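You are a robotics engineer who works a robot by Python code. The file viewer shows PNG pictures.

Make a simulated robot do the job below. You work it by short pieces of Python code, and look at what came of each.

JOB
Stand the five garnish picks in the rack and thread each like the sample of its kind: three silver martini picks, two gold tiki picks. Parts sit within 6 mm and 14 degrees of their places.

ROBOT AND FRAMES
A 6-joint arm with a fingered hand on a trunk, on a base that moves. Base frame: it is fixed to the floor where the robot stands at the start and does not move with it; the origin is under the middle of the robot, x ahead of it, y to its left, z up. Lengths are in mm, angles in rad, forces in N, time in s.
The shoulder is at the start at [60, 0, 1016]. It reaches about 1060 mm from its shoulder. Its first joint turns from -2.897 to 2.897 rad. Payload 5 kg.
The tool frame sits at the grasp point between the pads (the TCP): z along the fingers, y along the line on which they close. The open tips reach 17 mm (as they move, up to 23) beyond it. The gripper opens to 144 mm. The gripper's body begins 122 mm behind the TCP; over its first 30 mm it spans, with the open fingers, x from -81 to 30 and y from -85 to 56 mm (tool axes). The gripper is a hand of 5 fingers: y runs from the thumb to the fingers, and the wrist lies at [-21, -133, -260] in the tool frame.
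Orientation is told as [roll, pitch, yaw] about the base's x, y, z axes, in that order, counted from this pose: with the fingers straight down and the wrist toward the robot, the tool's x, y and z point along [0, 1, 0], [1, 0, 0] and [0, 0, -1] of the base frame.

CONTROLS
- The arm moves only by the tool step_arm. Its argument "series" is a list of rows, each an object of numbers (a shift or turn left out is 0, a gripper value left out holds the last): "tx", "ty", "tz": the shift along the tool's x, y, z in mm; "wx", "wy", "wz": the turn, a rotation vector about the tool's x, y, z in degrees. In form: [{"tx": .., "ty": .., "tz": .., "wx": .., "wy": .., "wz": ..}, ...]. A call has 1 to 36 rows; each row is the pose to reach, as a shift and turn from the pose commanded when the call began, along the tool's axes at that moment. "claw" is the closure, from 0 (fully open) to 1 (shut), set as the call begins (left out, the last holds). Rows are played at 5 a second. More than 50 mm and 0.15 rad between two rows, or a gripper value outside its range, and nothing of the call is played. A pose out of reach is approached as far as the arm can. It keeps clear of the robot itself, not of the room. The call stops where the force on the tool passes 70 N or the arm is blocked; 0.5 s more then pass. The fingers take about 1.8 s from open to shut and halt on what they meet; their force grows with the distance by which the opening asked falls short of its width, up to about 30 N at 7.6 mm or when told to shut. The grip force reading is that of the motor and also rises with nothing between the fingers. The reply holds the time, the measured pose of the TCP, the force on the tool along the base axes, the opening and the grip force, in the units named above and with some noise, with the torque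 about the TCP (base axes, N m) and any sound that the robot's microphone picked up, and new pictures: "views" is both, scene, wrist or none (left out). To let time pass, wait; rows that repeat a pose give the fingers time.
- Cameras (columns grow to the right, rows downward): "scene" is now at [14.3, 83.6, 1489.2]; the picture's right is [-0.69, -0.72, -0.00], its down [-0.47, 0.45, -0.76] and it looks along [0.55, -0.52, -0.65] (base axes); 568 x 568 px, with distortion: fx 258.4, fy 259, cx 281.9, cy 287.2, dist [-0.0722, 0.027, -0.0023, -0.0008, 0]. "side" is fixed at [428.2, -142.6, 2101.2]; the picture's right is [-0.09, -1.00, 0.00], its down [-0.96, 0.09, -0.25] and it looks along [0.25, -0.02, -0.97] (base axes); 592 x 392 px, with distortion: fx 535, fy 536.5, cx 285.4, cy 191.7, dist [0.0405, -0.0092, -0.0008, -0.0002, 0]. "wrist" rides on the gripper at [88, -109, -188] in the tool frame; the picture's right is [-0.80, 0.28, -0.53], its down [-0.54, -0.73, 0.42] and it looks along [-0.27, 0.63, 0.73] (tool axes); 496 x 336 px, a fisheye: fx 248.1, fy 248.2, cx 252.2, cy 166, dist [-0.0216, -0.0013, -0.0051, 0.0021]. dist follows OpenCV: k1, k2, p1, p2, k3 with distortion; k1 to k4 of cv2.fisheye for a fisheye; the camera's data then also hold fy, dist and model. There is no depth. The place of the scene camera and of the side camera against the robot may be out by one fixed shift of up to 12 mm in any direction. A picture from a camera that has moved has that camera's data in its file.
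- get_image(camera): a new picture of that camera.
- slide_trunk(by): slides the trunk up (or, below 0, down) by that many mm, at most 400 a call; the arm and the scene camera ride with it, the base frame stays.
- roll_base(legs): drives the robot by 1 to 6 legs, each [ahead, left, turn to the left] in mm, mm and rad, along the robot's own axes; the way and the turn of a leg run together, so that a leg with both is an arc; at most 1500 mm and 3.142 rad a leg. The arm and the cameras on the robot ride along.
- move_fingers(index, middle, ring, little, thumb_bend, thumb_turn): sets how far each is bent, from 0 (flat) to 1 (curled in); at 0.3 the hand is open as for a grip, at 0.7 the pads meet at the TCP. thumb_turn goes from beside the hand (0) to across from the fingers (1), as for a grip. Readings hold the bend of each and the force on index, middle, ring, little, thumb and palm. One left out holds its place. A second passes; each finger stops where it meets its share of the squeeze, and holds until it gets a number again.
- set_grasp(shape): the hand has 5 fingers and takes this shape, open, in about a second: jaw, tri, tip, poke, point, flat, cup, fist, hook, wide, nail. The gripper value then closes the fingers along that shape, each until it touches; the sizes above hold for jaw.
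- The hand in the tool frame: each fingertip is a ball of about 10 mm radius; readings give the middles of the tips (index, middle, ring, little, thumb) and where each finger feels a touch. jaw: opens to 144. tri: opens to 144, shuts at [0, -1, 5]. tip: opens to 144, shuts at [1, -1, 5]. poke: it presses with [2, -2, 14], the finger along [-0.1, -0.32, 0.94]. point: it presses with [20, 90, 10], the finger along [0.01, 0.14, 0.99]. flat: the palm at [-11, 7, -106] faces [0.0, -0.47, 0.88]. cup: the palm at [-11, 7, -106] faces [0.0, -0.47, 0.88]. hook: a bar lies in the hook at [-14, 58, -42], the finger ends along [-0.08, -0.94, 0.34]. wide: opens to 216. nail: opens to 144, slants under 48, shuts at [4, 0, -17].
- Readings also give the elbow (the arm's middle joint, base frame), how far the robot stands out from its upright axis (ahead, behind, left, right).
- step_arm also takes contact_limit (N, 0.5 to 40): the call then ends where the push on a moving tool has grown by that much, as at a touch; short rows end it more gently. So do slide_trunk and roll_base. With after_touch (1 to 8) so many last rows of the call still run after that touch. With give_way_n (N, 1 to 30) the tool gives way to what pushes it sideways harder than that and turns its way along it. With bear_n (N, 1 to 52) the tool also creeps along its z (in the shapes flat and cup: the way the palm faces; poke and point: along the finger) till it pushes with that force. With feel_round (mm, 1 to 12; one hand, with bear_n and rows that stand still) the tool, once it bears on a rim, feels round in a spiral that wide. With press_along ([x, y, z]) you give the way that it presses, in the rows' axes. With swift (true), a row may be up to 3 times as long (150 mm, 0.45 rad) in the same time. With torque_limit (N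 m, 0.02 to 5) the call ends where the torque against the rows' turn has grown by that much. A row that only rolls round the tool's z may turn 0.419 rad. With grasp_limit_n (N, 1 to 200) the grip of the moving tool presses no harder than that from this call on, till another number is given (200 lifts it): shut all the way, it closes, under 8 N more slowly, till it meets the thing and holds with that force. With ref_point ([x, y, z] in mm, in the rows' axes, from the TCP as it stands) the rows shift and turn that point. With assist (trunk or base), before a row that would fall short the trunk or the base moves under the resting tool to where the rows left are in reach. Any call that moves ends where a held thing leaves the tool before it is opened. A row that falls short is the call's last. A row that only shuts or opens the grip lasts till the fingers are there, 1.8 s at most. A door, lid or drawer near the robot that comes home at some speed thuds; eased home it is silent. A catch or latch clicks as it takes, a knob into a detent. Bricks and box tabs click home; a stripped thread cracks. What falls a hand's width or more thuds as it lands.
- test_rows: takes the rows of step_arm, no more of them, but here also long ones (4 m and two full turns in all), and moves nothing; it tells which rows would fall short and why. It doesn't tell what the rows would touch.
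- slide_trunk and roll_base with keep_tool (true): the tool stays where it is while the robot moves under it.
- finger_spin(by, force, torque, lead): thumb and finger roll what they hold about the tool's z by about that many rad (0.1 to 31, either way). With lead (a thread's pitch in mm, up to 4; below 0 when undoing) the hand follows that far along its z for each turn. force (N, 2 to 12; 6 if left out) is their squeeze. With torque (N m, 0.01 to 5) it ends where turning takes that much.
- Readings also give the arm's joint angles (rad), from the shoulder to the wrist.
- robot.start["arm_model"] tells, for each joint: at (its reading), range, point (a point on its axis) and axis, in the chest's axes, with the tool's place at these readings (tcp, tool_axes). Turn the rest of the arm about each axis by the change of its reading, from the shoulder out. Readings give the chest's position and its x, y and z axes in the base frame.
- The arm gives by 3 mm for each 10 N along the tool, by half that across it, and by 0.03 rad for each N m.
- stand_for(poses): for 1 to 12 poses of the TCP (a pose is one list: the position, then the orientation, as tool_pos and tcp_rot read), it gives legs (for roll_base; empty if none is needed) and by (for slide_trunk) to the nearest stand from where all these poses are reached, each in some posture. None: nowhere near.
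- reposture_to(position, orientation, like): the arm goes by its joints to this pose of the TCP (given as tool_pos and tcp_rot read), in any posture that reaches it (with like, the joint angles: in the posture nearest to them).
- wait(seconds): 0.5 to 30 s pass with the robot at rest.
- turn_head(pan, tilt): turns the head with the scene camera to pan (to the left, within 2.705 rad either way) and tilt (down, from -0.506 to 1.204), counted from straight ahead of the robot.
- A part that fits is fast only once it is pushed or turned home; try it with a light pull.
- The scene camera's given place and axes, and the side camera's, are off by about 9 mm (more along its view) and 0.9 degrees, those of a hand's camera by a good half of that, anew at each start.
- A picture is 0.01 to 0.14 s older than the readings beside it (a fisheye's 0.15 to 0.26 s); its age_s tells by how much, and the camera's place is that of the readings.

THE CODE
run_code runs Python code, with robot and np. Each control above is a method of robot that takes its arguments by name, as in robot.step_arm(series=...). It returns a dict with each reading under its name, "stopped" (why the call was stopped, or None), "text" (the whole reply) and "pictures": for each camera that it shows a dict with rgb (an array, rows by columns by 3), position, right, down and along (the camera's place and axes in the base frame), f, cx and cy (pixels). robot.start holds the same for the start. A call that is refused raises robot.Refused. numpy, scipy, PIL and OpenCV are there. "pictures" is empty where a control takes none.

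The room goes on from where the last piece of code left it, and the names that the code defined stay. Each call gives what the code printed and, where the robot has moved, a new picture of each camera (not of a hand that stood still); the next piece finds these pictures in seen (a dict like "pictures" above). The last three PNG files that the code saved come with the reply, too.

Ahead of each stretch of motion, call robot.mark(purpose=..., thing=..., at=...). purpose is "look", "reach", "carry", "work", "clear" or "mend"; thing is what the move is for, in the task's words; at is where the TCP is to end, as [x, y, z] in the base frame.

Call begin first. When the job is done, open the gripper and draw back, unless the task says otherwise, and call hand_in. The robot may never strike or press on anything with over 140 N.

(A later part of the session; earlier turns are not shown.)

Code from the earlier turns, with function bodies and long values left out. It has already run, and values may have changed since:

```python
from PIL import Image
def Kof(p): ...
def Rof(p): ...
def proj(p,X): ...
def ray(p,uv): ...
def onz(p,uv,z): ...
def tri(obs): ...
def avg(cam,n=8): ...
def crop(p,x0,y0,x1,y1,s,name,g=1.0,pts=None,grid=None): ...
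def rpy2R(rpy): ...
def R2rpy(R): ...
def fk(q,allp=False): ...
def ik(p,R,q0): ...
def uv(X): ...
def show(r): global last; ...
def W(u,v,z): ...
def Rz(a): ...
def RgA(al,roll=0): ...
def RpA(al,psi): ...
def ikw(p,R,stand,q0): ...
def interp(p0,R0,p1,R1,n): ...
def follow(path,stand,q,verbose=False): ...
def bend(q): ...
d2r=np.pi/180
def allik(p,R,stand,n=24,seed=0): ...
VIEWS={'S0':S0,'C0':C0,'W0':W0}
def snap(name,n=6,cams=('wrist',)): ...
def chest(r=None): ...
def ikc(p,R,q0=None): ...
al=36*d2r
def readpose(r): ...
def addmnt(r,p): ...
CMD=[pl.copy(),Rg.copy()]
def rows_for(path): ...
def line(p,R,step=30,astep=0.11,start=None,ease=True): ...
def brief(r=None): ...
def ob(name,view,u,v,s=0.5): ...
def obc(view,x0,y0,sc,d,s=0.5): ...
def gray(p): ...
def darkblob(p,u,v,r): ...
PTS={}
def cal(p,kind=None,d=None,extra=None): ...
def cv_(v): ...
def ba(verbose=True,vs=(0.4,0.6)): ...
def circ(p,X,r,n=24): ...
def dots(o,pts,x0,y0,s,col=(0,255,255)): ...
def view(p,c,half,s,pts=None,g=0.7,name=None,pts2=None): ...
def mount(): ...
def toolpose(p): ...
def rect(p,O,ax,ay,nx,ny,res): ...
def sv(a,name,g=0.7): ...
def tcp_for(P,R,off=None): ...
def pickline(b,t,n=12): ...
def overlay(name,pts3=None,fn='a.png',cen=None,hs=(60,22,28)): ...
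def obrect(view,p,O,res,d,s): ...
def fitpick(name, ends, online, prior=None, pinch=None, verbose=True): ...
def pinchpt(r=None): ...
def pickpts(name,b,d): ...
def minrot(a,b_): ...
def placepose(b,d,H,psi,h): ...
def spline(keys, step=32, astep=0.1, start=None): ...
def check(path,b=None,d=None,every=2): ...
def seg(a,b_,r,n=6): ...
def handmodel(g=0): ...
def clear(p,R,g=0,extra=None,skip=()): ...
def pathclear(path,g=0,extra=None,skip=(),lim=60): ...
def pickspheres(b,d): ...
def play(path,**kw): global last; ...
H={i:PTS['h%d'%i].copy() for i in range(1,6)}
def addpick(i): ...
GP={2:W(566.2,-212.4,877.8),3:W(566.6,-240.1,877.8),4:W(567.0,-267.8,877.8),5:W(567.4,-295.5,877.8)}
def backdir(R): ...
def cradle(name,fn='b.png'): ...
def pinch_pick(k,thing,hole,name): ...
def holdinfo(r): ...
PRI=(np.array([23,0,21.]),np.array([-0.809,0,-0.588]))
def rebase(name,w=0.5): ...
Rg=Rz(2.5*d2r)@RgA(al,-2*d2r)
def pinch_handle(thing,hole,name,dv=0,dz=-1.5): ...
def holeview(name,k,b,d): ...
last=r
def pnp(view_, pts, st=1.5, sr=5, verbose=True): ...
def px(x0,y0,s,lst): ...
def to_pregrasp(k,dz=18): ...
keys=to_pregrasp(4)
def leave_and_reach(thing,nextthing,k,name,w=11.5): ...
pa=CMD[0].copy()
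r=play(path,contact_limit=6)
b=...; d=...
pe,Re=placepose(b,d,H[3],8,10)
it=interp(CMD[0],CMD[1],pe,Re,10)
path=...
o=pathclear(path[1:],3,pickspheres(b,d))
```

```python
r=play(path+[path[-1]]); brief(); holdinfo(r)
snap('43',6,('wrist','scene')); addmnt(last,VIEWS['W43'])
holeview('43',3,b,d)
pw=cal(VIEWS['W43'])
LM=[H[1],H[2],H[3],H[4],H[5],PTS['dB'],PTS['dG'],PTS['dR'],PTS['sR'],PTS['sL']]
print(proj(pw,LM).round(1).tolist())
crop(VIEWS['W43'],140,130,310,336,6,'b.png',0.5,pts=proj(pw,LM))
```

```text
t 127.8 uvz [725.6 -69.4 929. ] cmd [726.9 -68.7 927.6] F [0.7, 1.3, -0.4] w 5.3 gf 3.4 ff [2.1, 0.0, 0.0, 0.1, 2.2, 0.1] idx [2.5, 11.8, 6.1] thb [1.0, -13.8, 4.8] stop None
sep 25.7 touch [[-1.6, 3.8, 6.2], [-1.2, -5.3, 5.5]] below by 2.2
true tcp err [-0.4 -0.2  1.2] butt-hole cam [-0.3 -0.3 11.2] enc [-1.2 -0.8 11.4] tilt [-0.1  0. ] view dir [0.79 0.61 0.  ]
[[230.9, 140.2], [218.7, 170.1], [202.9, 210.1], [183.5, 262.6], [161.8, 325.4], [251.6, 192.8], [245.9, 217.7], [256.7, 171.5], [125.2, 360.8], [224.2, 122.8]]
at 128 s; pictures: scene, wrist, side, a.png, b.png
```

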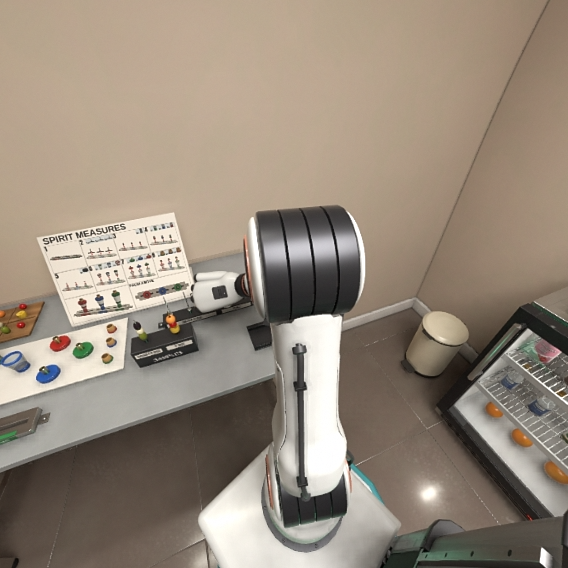

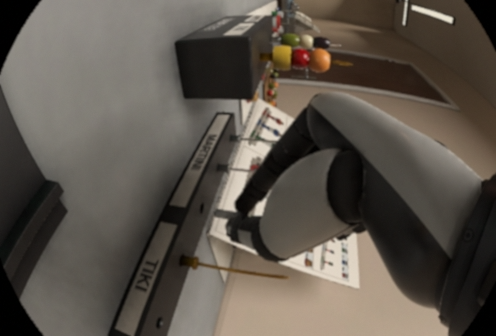

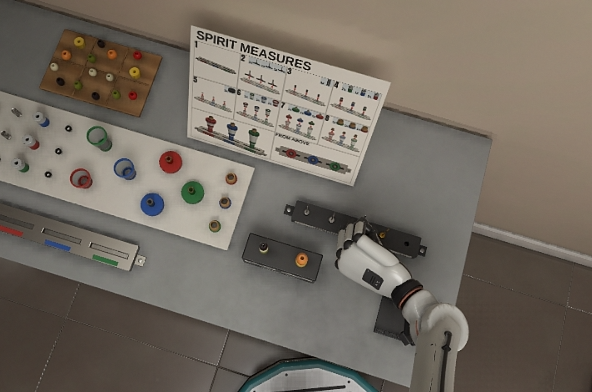

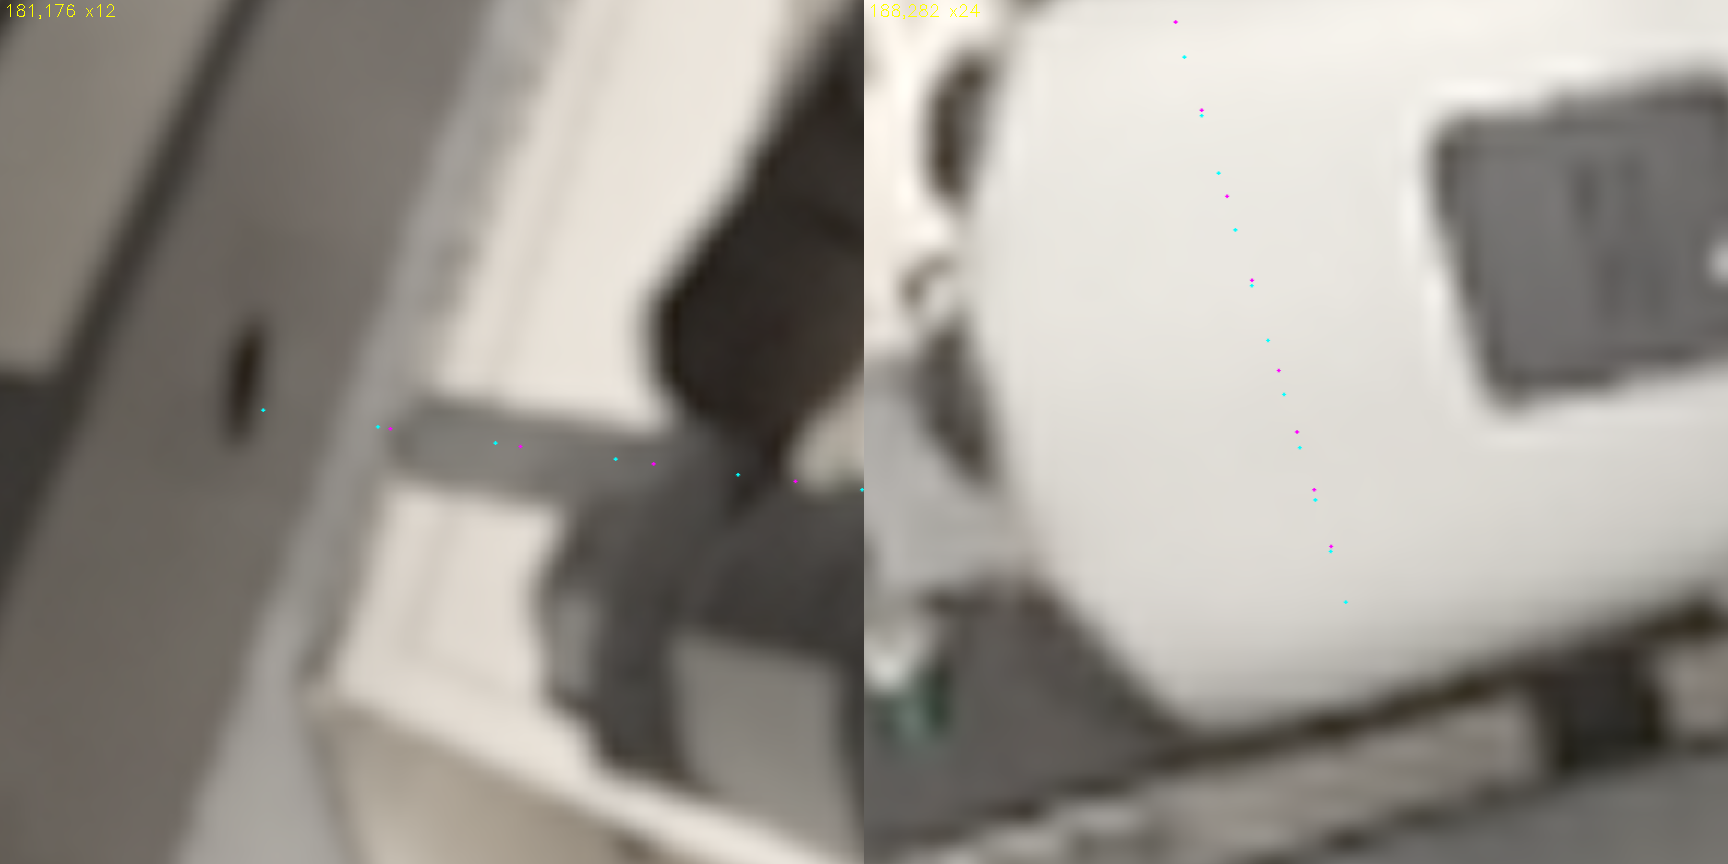

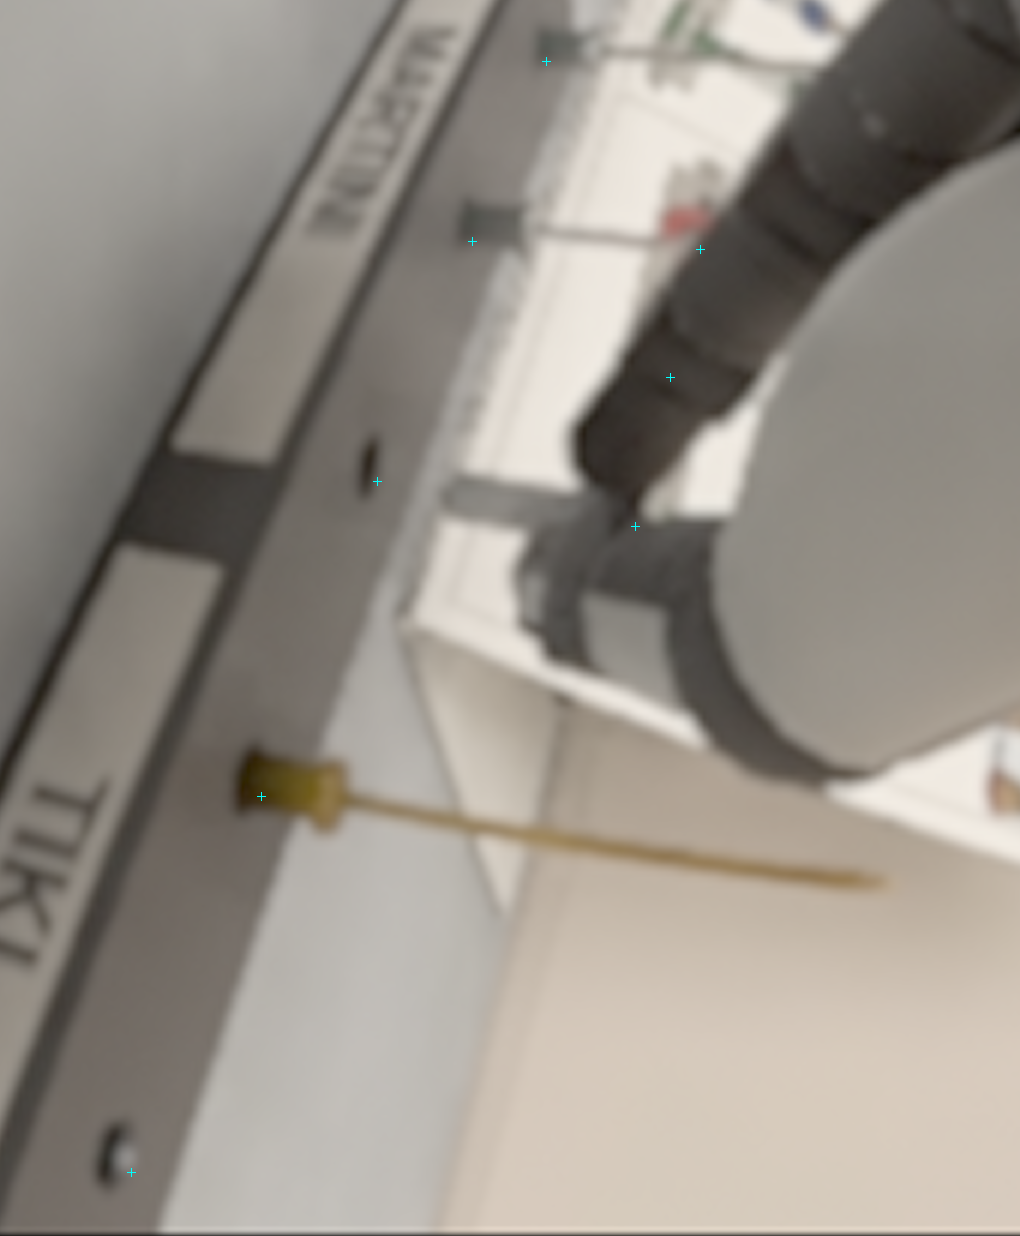

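```python
q,tp,tR=pnp('W43',px(140,130,6,[(H[1],541,48,.6),(H[2],466,224,.5),(H[3],370,467,.4),(H[4],250,780,.4),(H[5],119,1155,.4),(PTS['cBR'],403,626,.8)]))
# butt on the ray seen in the picture, at the fitted range
Bw=tp+tR@b; rr=ray(q,(181+391/12,176+435/12))[0]; Bw=q['position']+rr*((Bw-q['position'])@rr)
off=Bw-H[3]; print('butt-hole',uv(off)[0].round(1))
vd=H[3]-q['position']; vd[2]=0; vd/=np.linalg.norm(vd)
pa=CMD[0]-off*[1,1,0]-0.5*vd+[0,0,3.0-off[2]]
r=play(line(pa,CMD[1],step=4)+[(pa,CMD[1])]); brief(); holdinfo(r)
snap('44',5,('wrist','scene'))
pw=cal(VIEWS['W44']); holeview('44',3,b,d)
crop(VIEWS['W44'],140,130,310,336,6,'b.png',0.5,pts=proj(pw,LM));
```

```text
pnp [ 0.7  1.2 -0.1 -4.9  2.  -4. ] res [[-0.2, 0.0], [-0.1, 0.4], [-0.2, -0.3], [0.2, -0.1], [-0.0, 0.1], [0.9, 0.2]] tcp shift [ 1.6 -1.5  1.6]
butt-hole [ 1.8 -2.2 13. ]
t 129.0 uvz [724.1 -65.9 917.2] cmd [724.7 -66.8 917.7] F [0.4, 0.2, 0.7] w 6.4 gf 3.4 ff [2.1, 0.1, 0.0, 0.0, 2.0, 0.1] idx [2.5, 11.8, 6.1] thb [0.0, -14.2, 3.3] stop None
sep 26.3 touch [[-0.7, 3.9, 6.4], [-0.6, -4.1, 5.7]] below by 2.2
true tcp err [ 0.2  1.4 -0.9] butt-hole cam [-2.   3.2 -0.8] enc [-2.7  2.7 -0.4] tilt [0.  0.1] view dir [0.8  0.59 0.  ]
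at 129 s; pictures: scene, wrist, side, a.png, b.png
```

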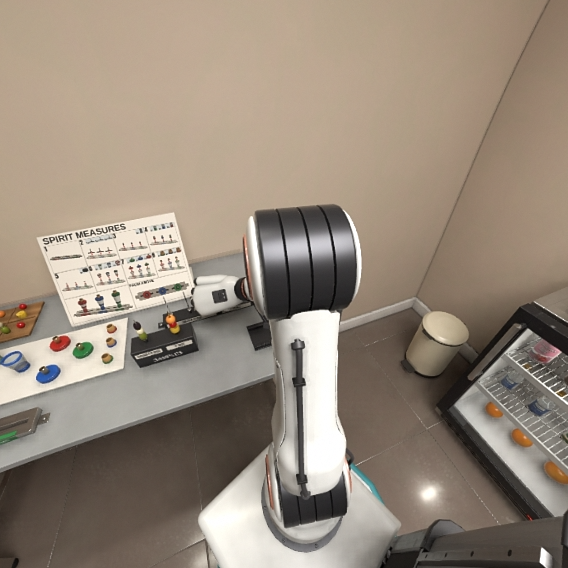

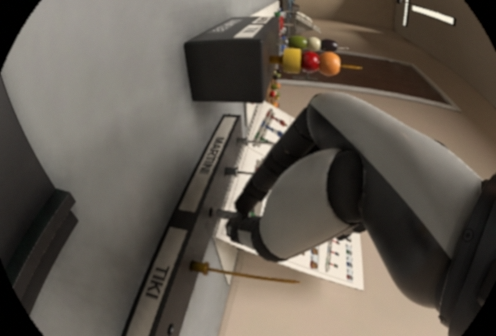

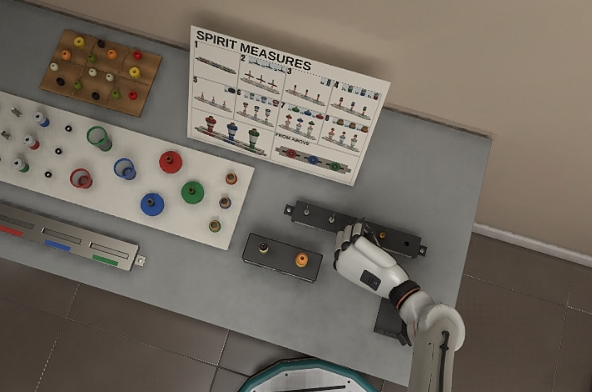

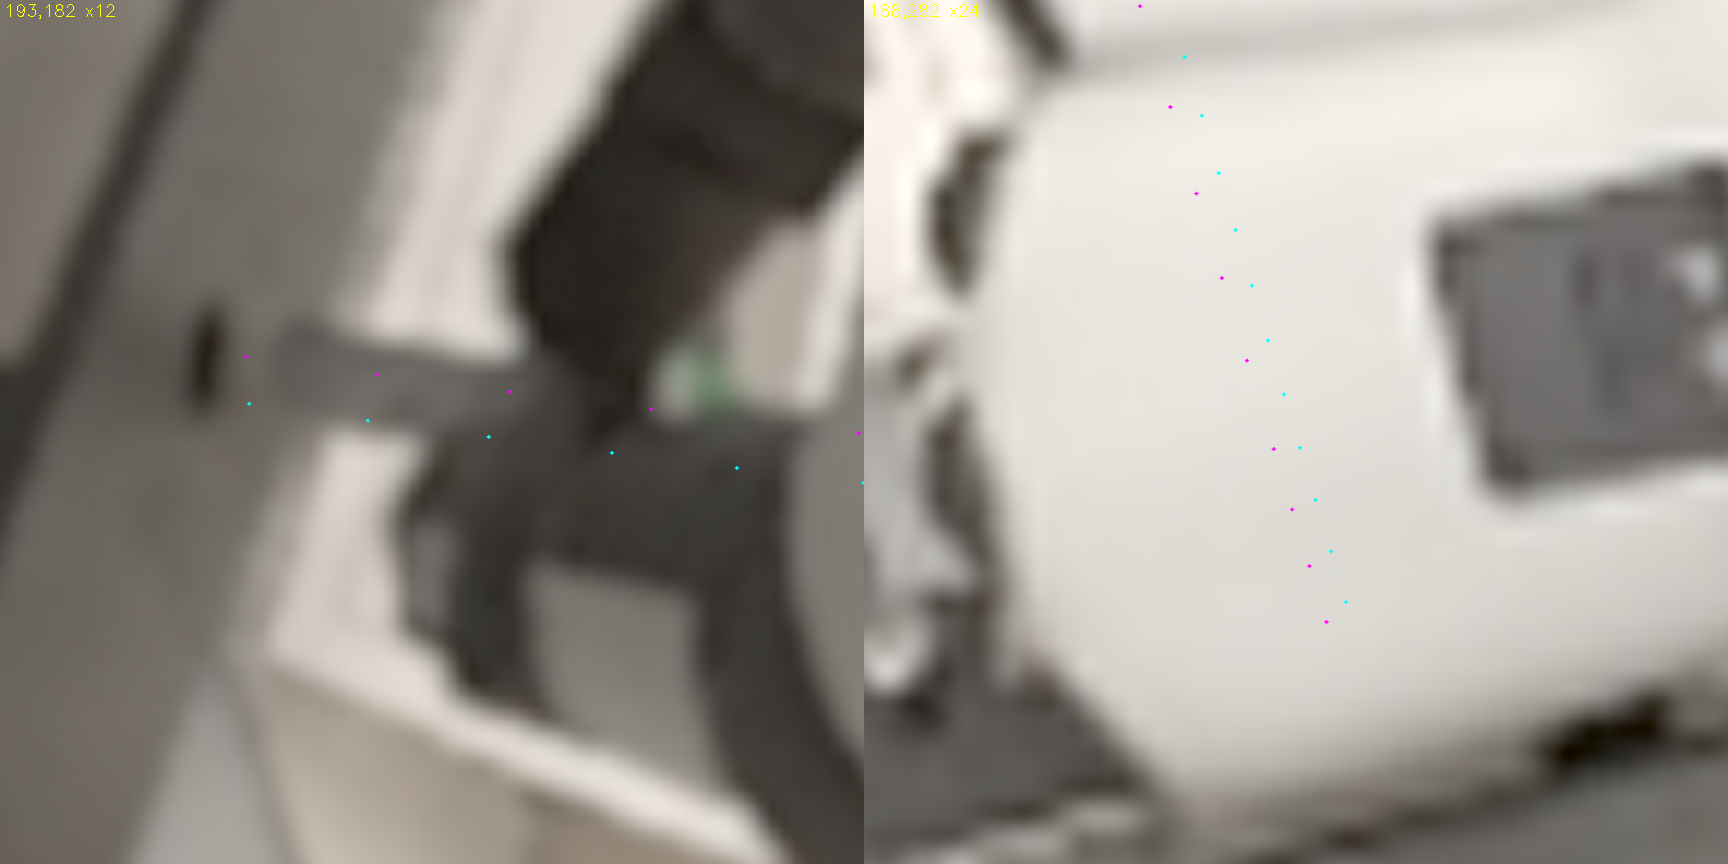

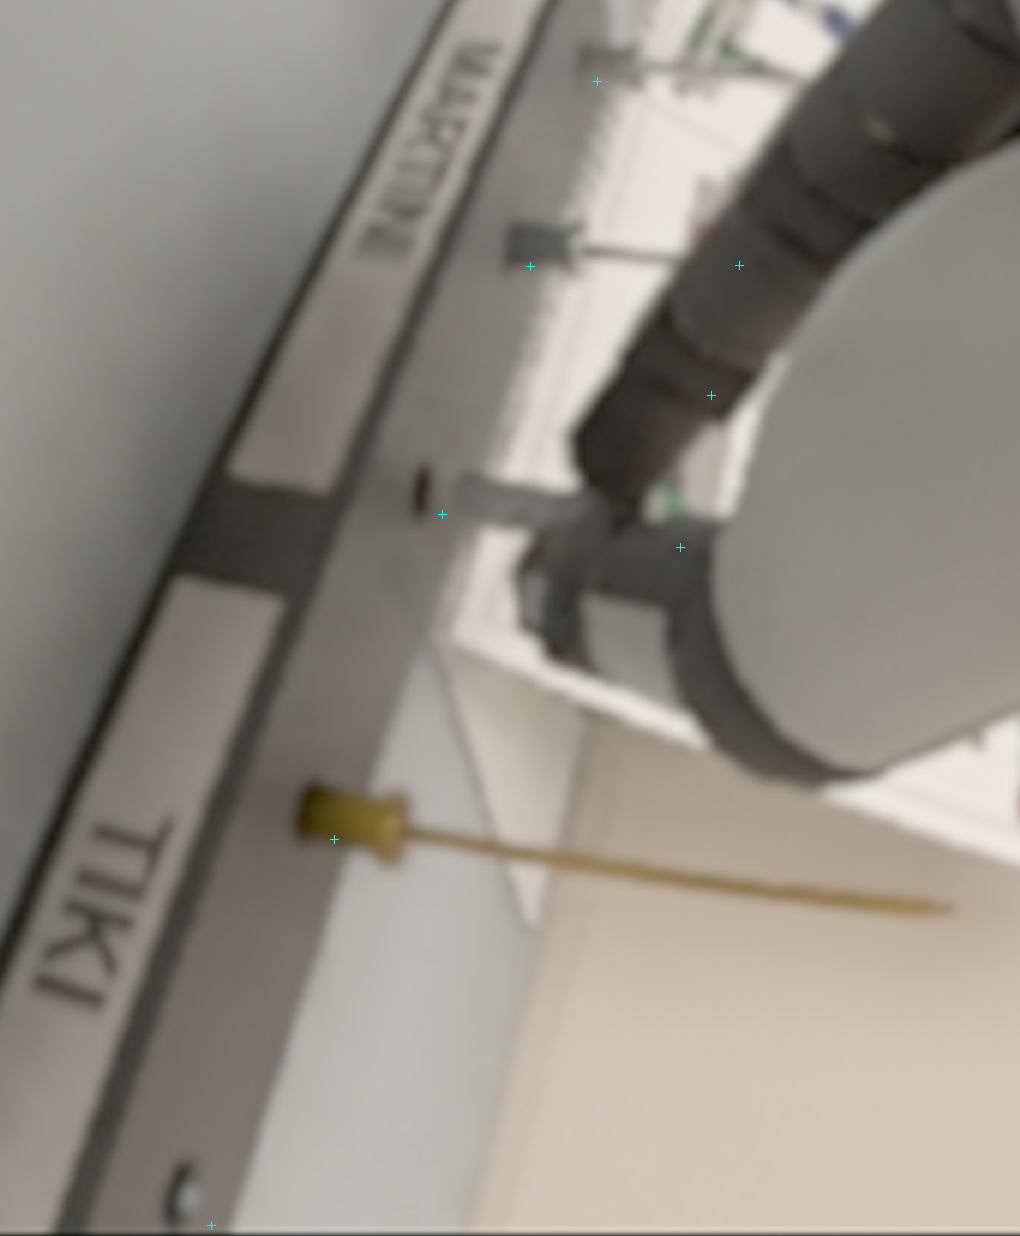

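```python
q,tp,tR=pnp('W44',px(140,130,6,[(H[1],584,64,.7),(H[2],512,246,.5),(H[3],423,491,.4),(H[4],310,812,.4),(H[5],187,1195,.4)]),st=2)
Bw=tp+tR@b; rr=ray(q,(193+255/12,182+367/12))[0]; Bw=q['position']+rr*((Bw-q['position'])@rr)
off=Bw-H[3]; print('butt-hole',uv(off)[0].round(1),'along',(off@vd).round(1))
pa=CMD[0]-off*[1,1,0]-0.5*vd
if np.hypot(*off[:2])<3:
    r=play([(pa-[0,0,z],CMD[1]) for z in (0.5,2,4,6,8,10,12,13.5,14.5)],contact_limit=1.8); brief(); holdinfo(r)
    snap('45',6,('wrist',))
    o=[crop(VIEWS[nm],200,192,270,230,12,None,0.5) for nm in ('W42','W43','W44','W45')]
    Image.fromarray(np.vstack([np.hstack(o[:2]),np.hstack(o[2:])])).save('b.png')
```

```text
pnp [ 2.7  2.4 -1.4 -4.2  2.5 -2.3] res [[-0.4, 0.0], [0.1, 0.1], [-0.0, -0.0], [0.3, -0.0], [-0.2, 0.1]] tcp shift [ 1.6 -2.7  3.8]
butt-hole [ 0.4 -0.   3.8] along 0.3
t 131.5 uvz [723.8 -67.8 903. ] cmd [723.9 -67.1 903.2] F [-0.1, 0.3, -0.7] w 6.5 gf 3.1 ff [2.3, 0.1, 0.0, 0.0, 2.5, 0.1] idx [2.5, 11.8, 6.1] thb [0.0, -14.2, 3.3] stop None
sep 26.3 touch [[-1.8, 5.0, 5.9], [-1.5, -5.5, 5.9]] below by 2.7
at 132 s; pictures: scene, wrist, side, b.png
```

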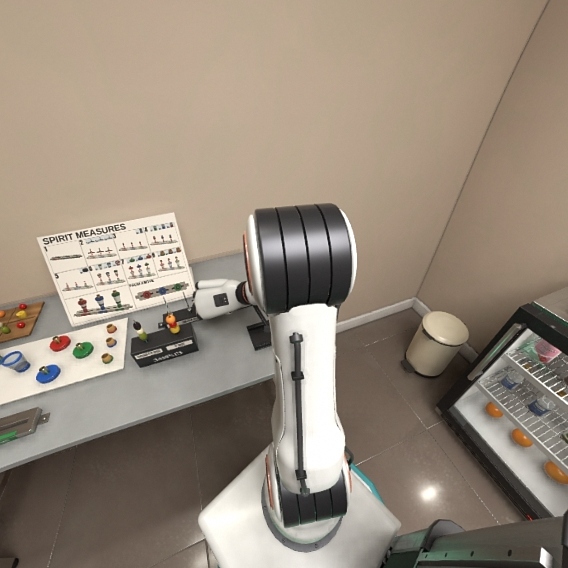

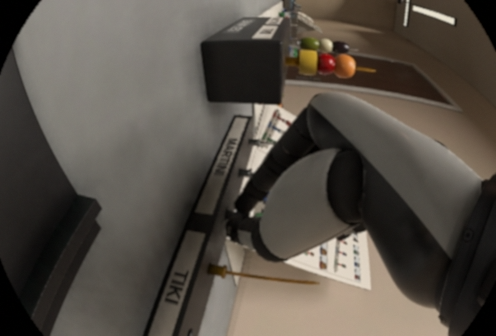

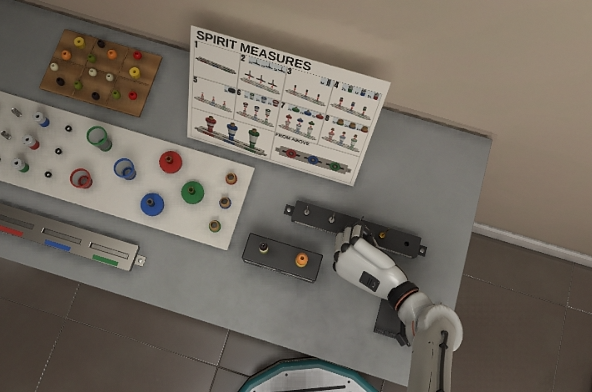

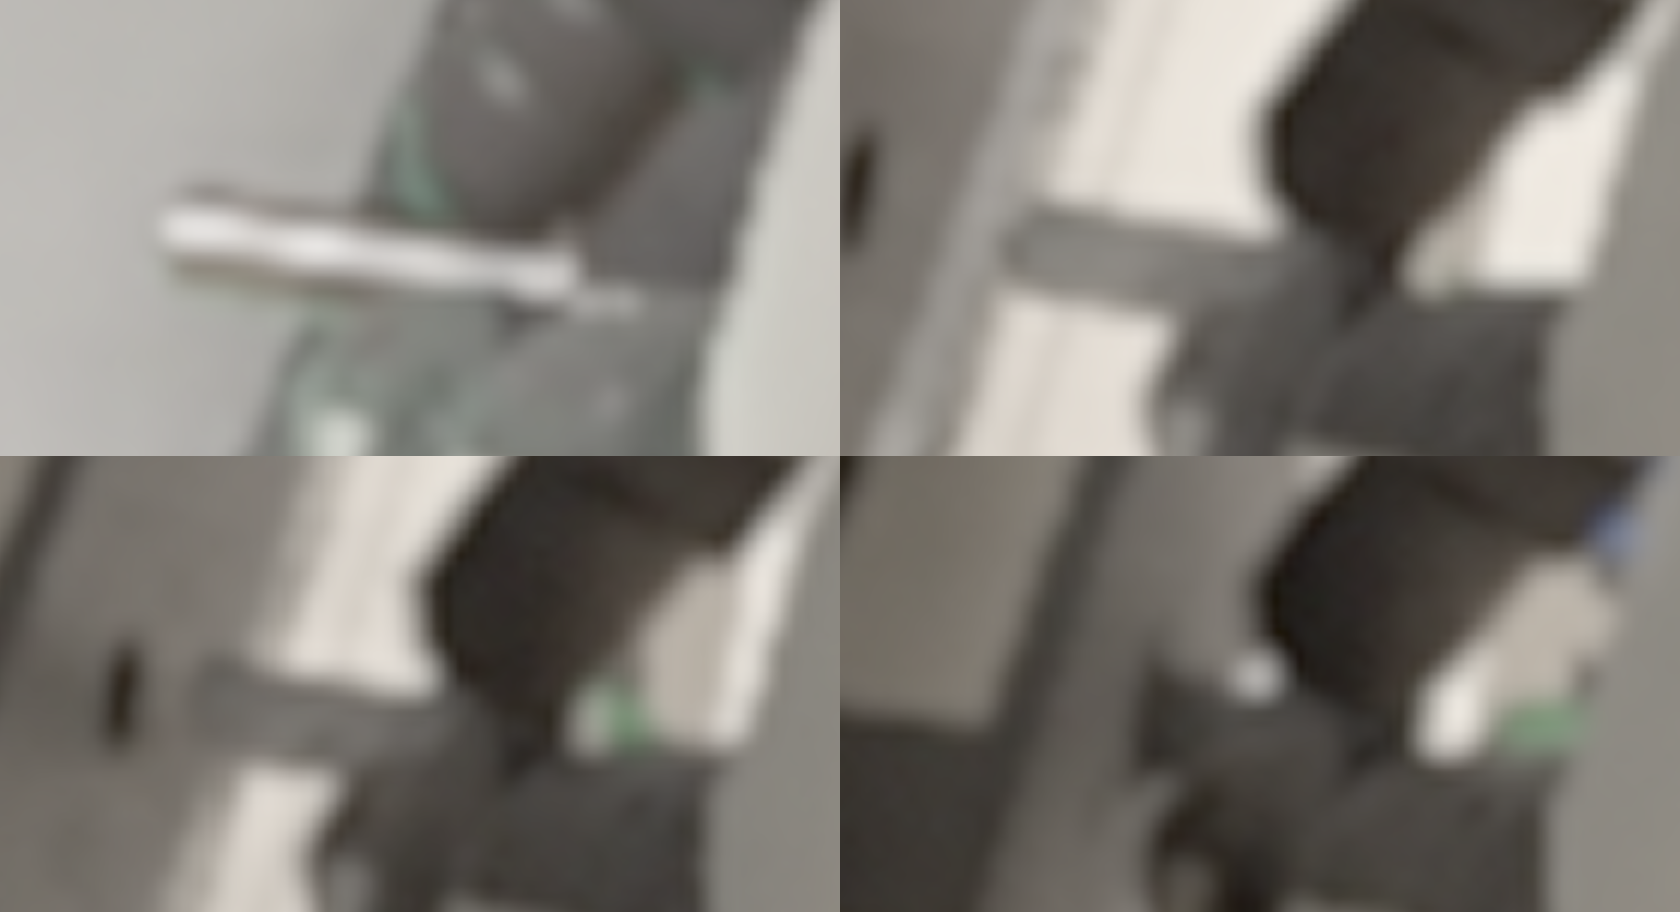

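```python
addpick(3); rebase('45',0.4)
Rg=Rz(1.2*d2r)@RgA(al,-1*d2r)
GP[5]=W(545.8,-295.6,879.0)
keys=to_pregrasp(5); path=spline(keys,step=30,astep=0.11); check(path); o=pathclear(path[2:],5); pathclear(path[:3],5)
if min(o[k][0] for k in o if k.startswith(('pick','tiki','mart','block')))>8:
    leave_and_reach('third silver martini pick','second gold tiki pick',5,'46',w=13)
```

```text
rows 20 ik worst 0.0 margin [2.   1.4  0.22 0.91 0.45 0.77]
clearance {'tiki': (46, 0), 'tikitip': (59, 0), 'pick4': (40, 0), 'pick2': (54, 0), 'pick3': (31, 0), 'block': (27, 0), 'rack': (39, 0), 'table': (19, 17)}
clearance {'tiki': (46, 2), 'tikitip': (59, 2), 'pick4': (19, 0), 'pick2': (23, 0), 'pick3': (0, 0), 'block': (14, 0), 'rack': (2, 0), 'table': (25, 0)}
t 133.8 uvz [704.2 -71.4 924. ] cmd [703.9 -71.4 923.9] F [0.0, 0.2, -0.3] w 17.6 gf 0.0 ff [0.0, 0.0, 0.1, 0.1, 0.0, 0.1] idx [1.1, 18.3, 6.7] thb [0.4, -20.7, 4.4] stop None
t 137.9 uvz [ 549.9 -295.7  901. ] cmd [ 549.7 -295.2  900.6] F [0.8, 0.7, -0.3] w 12.2 gf 0.1 ff [0.1, 0.0, 0.0, 0.0, 0.0, 0.0] idx [1.1, 16.1, 5.8] thb [-0.2, -18.0, 4.5] stop None
true tcp [ 549.7 -296.4  901. ] err [ 0.  -1.2  0.3] rot err [ 4.5  1.8 -2.4]
at 138 s; pictures: scene, wrist, side, a.png, b.png
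```

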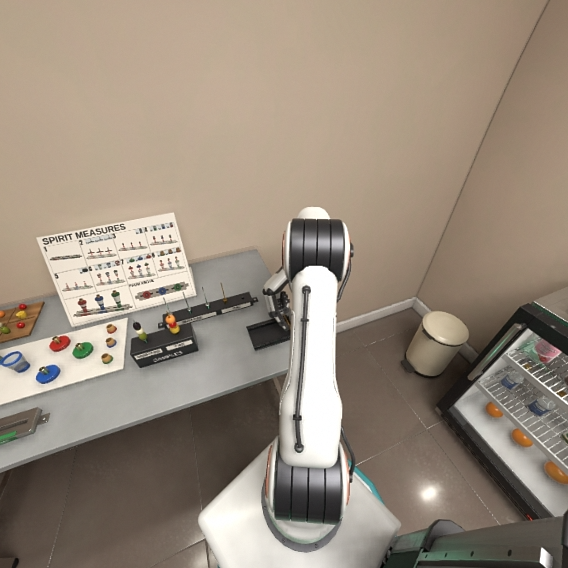

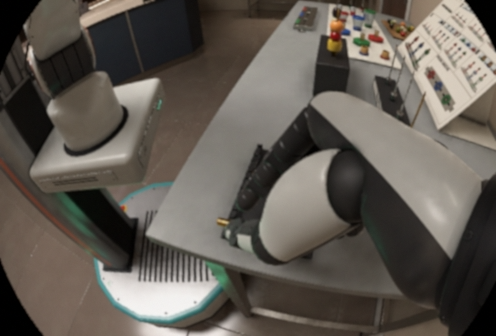

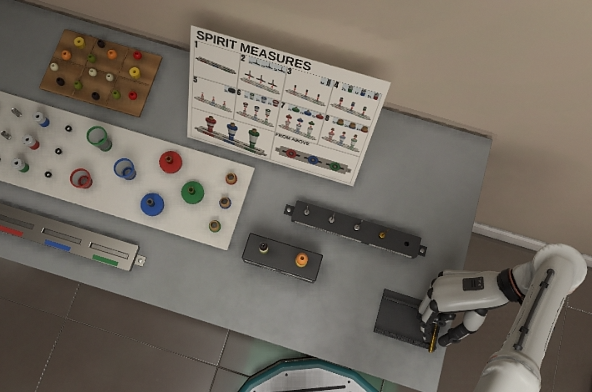

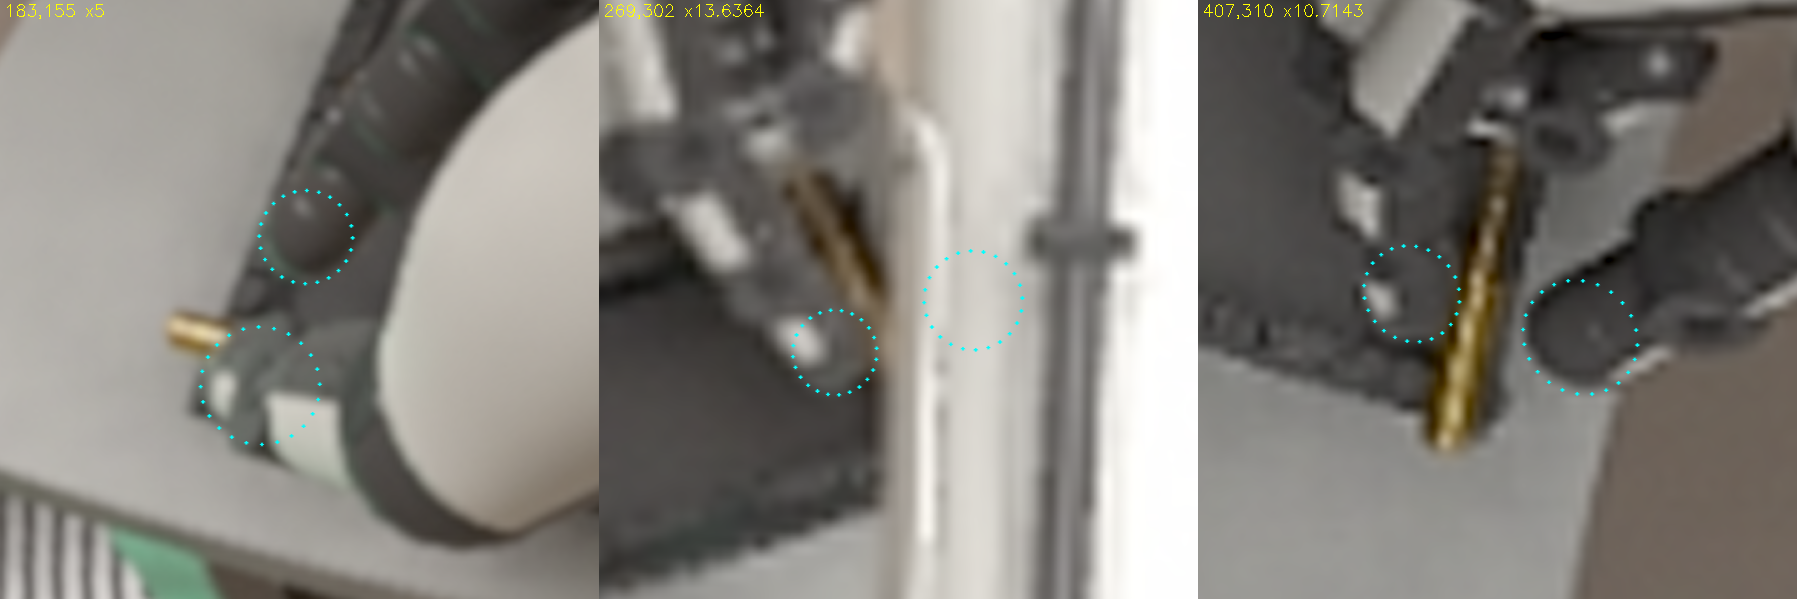

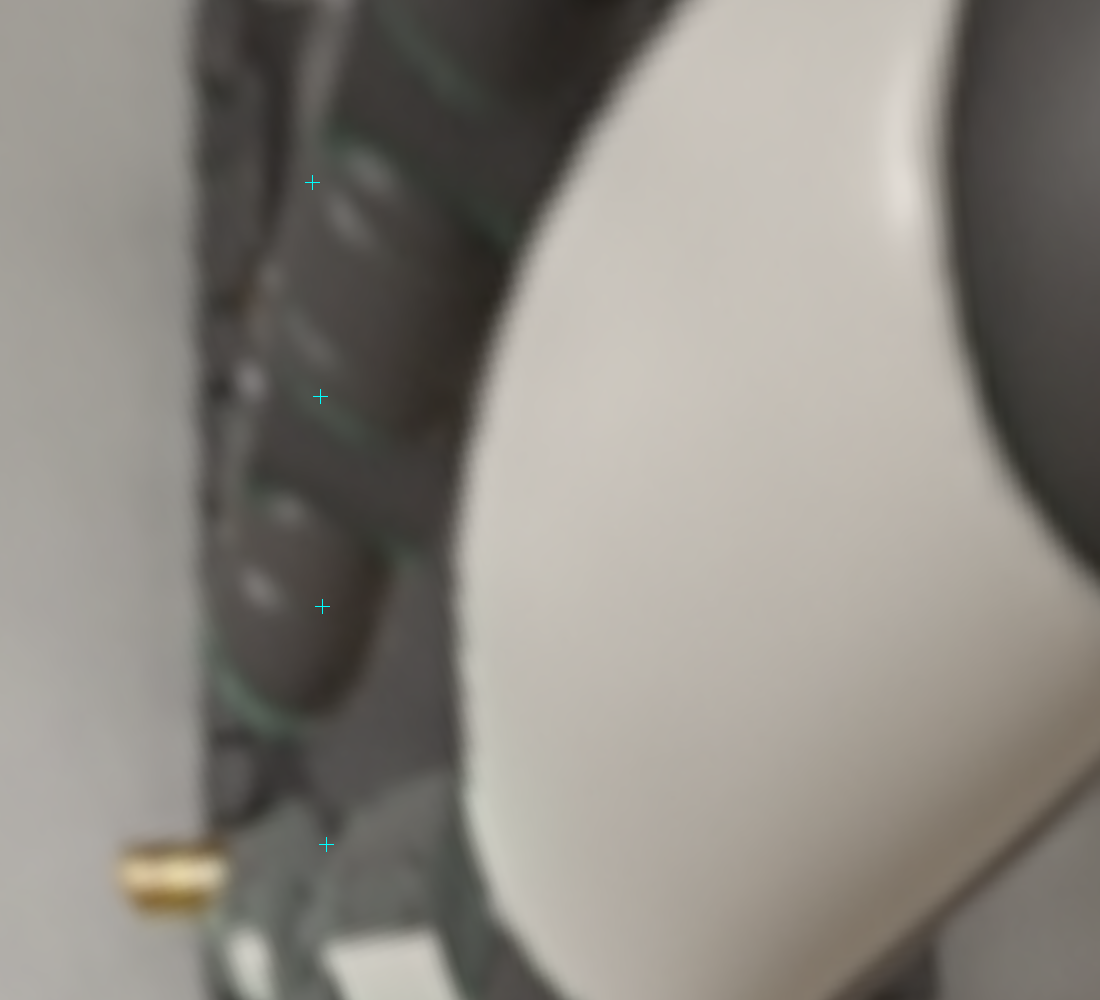

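```python
pa=CMD[0].copy()
path=[(pa+W(du,dv,dz),Rg) for du,dv,dz in ((0,-0.4,-4),(0.2,-0.8,-8),(0.4,-1,-12),(0.4,-1,-15),(0.4,-1,-17),(0.4,-1,-18.3))]
r=play(path,contact_limit=6); brief(); print(r.get('touch'))
snap('47',2,('wrist','scene','side'))
overlay('47',None,fn='b.png')
if r['tool_pos'][2]<884.5:
    pinch_handle('second gold tiki pick',5,'48',dv=0,dz=-1.8)
```

```text
t 139.4 uvz [ 550.2 -296.6  882.5] cmd [ 550.1 -296.2  882.3] F [0.3, 0.4, -0.1] w 12.2 gf 0.0 ff [0.0, 0.1, 0.1, 0.0, 0.0, 0.0] idx [1.1, 16.1, 5.8] thb [-0.2, -18.0, 4.5] stop None
None
true tcp [ 551.4 -295.2  883.5] err [1.4 0.9 1.2] rot err [ 2.3 -2.  -1.5]
t 140.1 uvz [ 551.  -297.   881.1] cmd [ 550.1 -296.2  880.5] F [0.0, 0.4, 1.8] w 12.3 gf 0.1 ff [1.5, 0.0, 0.0, 0.1, 0.0, 0.0] idx [1.1, 16.1, 5.8] thb [-0.2, -18.0, 4.5] stop None
t 141.2 uvz [ 550.9 -297.   880.7] cmd [ 550.1 -296.2  880.5] F [-0.8, 1.0, -0.4] w 9.7 gf 4.1 ff [2.6, 0.1, 0.0, 0.0, 2.0, 0.1] idx [2.1, 11.6, 4.4] thb [0.4, -15.6, 3.5] stop None
sep 27.3 touch [[1.1, 3.3, 5.3], [-2.7, -6.9, 1.6]] below by 0.8
t 142.5 uvz [ 551.7 -297.   900.5] cmd [ 550.1 -296.2  900.5] F [-0.8, 0.2, 0.3] w 9.6 gf 4.3 ff [2.5, 0.0, 0.1, 0.0, 2.5, 0.0] idx [2.1, 11.6, 4.4] thb [0.4, -15.6, 3.5] stop None
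sep 27.3 touch [[0.1, 3.6, 4.9], [-1.6, -4.9, 4.0]] below by 1.6
true tcp [ 551.3 -297.7  900.3] err [ 1.3 -1.5 -0.3] rot err [ 0.6 -2.8 -1.7]
at 142 s; pictures: scene, wrist, side, b.png, a.png
```

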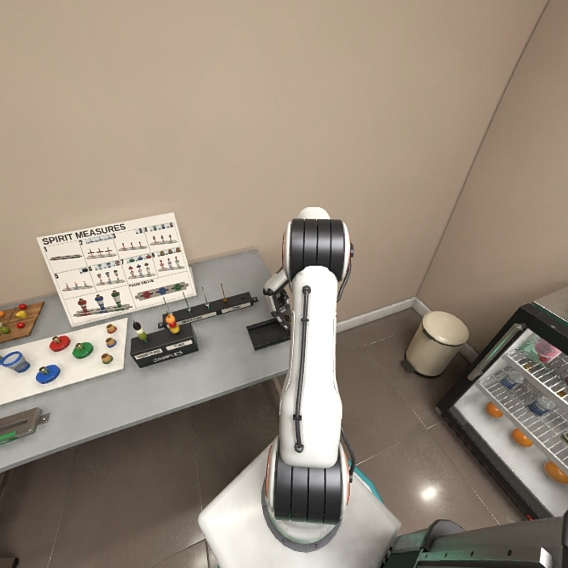

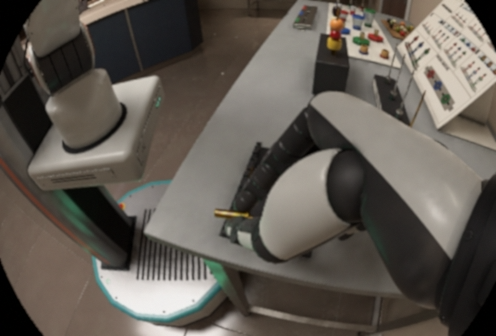

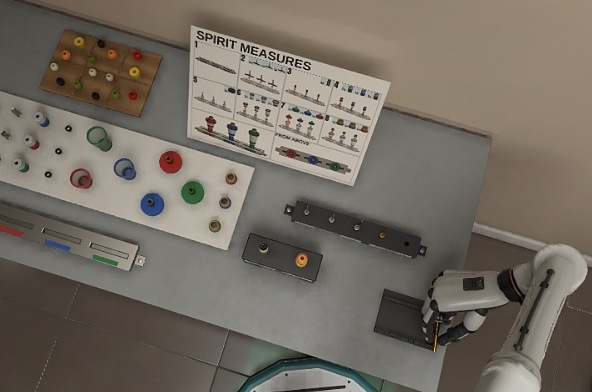

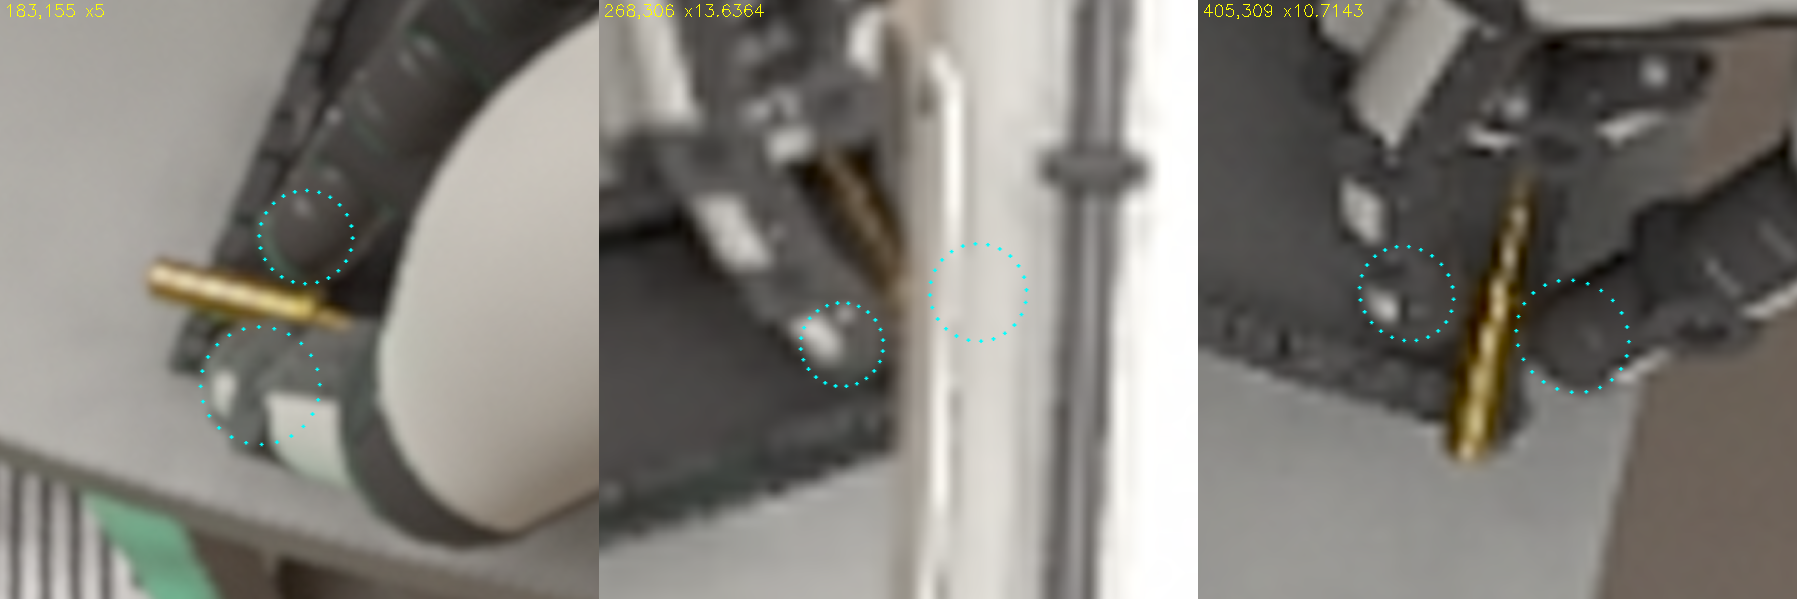

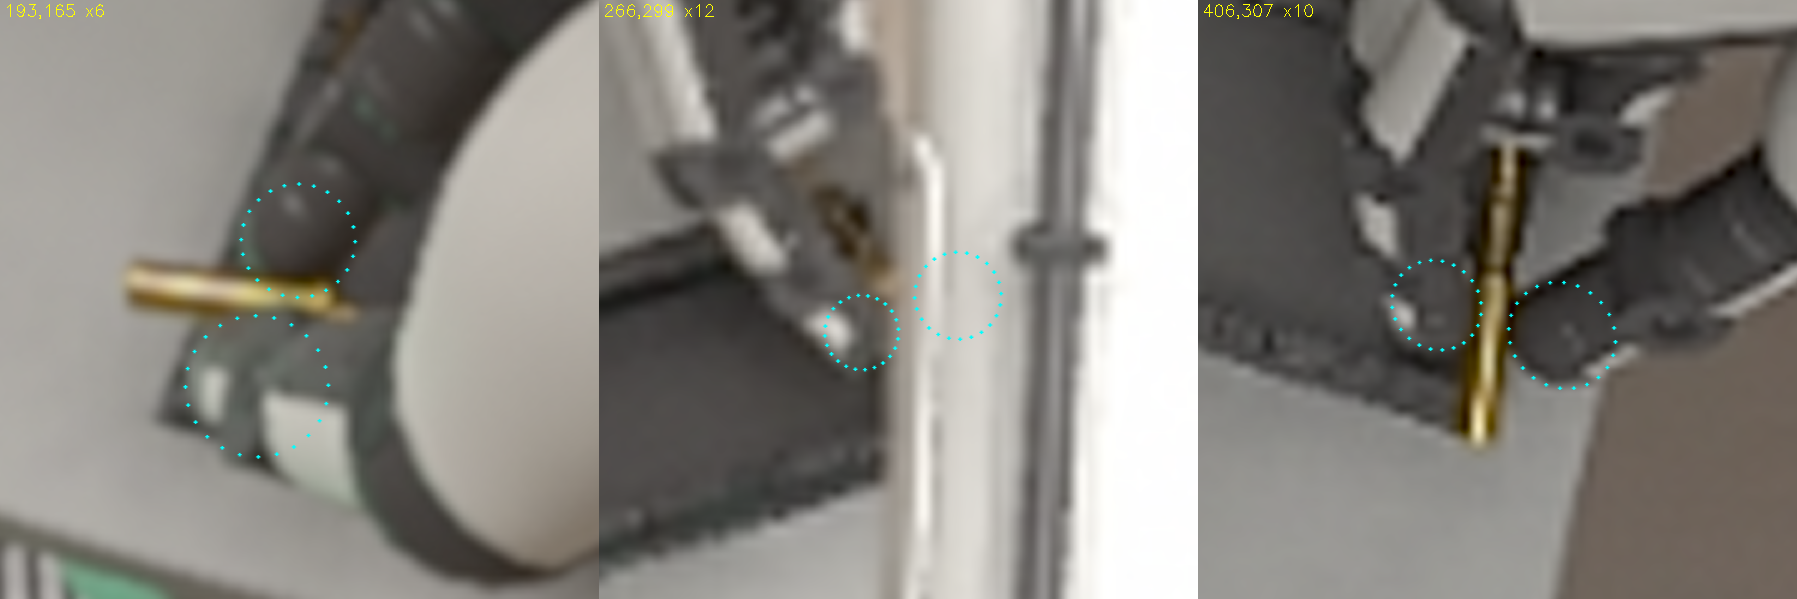

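```python
import inspect
ends=[('W',0,213.8,212.2,0.7),('W',33.5,248.5,215.3,1.5),('S',0,434.0,351.3,0.8),('S',33.5,435.7,334.5,1.0)]
online=[('W',230.5,213.9,0.5),('S',437.0,323.0,0.5),('C',286.5,317.3,0.5)]
b,d=fitpick('48',ends,online,prior=PRI,pinch=(pinchpt()+1.2*np.array([-.588,0,.809]),1.2,0.7))
overlay('48',pickpts('48',b,d))
pe,Re=placepose(b,d,H[5],28,10)
print(uv(pe), R2rpy(Re), uv(CMD[0]), R2rpy(CMD[1]))
print(LM if len(str(LM))<3000 else list(LM))
```

```text
butt [21.53 -3.17 19.79] dir [-0.78  0.11 -0.62] res [ 0.4 -0.2 -0.6  0.7 -0.2 -0.3  0.1  0.6 -0.6 -0.4  0.9 -1.1  0.7] sd [0.8 0.7 1.4 5.5 2.3]
true tcp [ 551.3 -297.7  900.3] err [ 1.3 -1.5 -0.3] rot err [ 0.6 -2.8 -1.7]
[[ 729.07 -188.64  927.34]] [-0.9  -0.11  1.65] [[ 550.06 -296.16  900.51]] [0.63 0.02 1.18]
[array([ 688.18, -240.92,  888.  ]), array([ 665.29, -296.15,  888.  ]), array([ 642.23, -351.27,  888.  ]), array([ 619.81, -406.49,  888.  ]), array([ 596.96, -461.71,  888.  ]), array([ 809.22, -267.89,  907.99]), array([ 788.8 , -317.42,  908.28]), array([ 829.12, -218.2 ,  908.29]), array([ 581.43, -500.31,  867.7 ]), array([ 703.93, -201.95,  867.38])]
at 142 s; pictures: a.png
```

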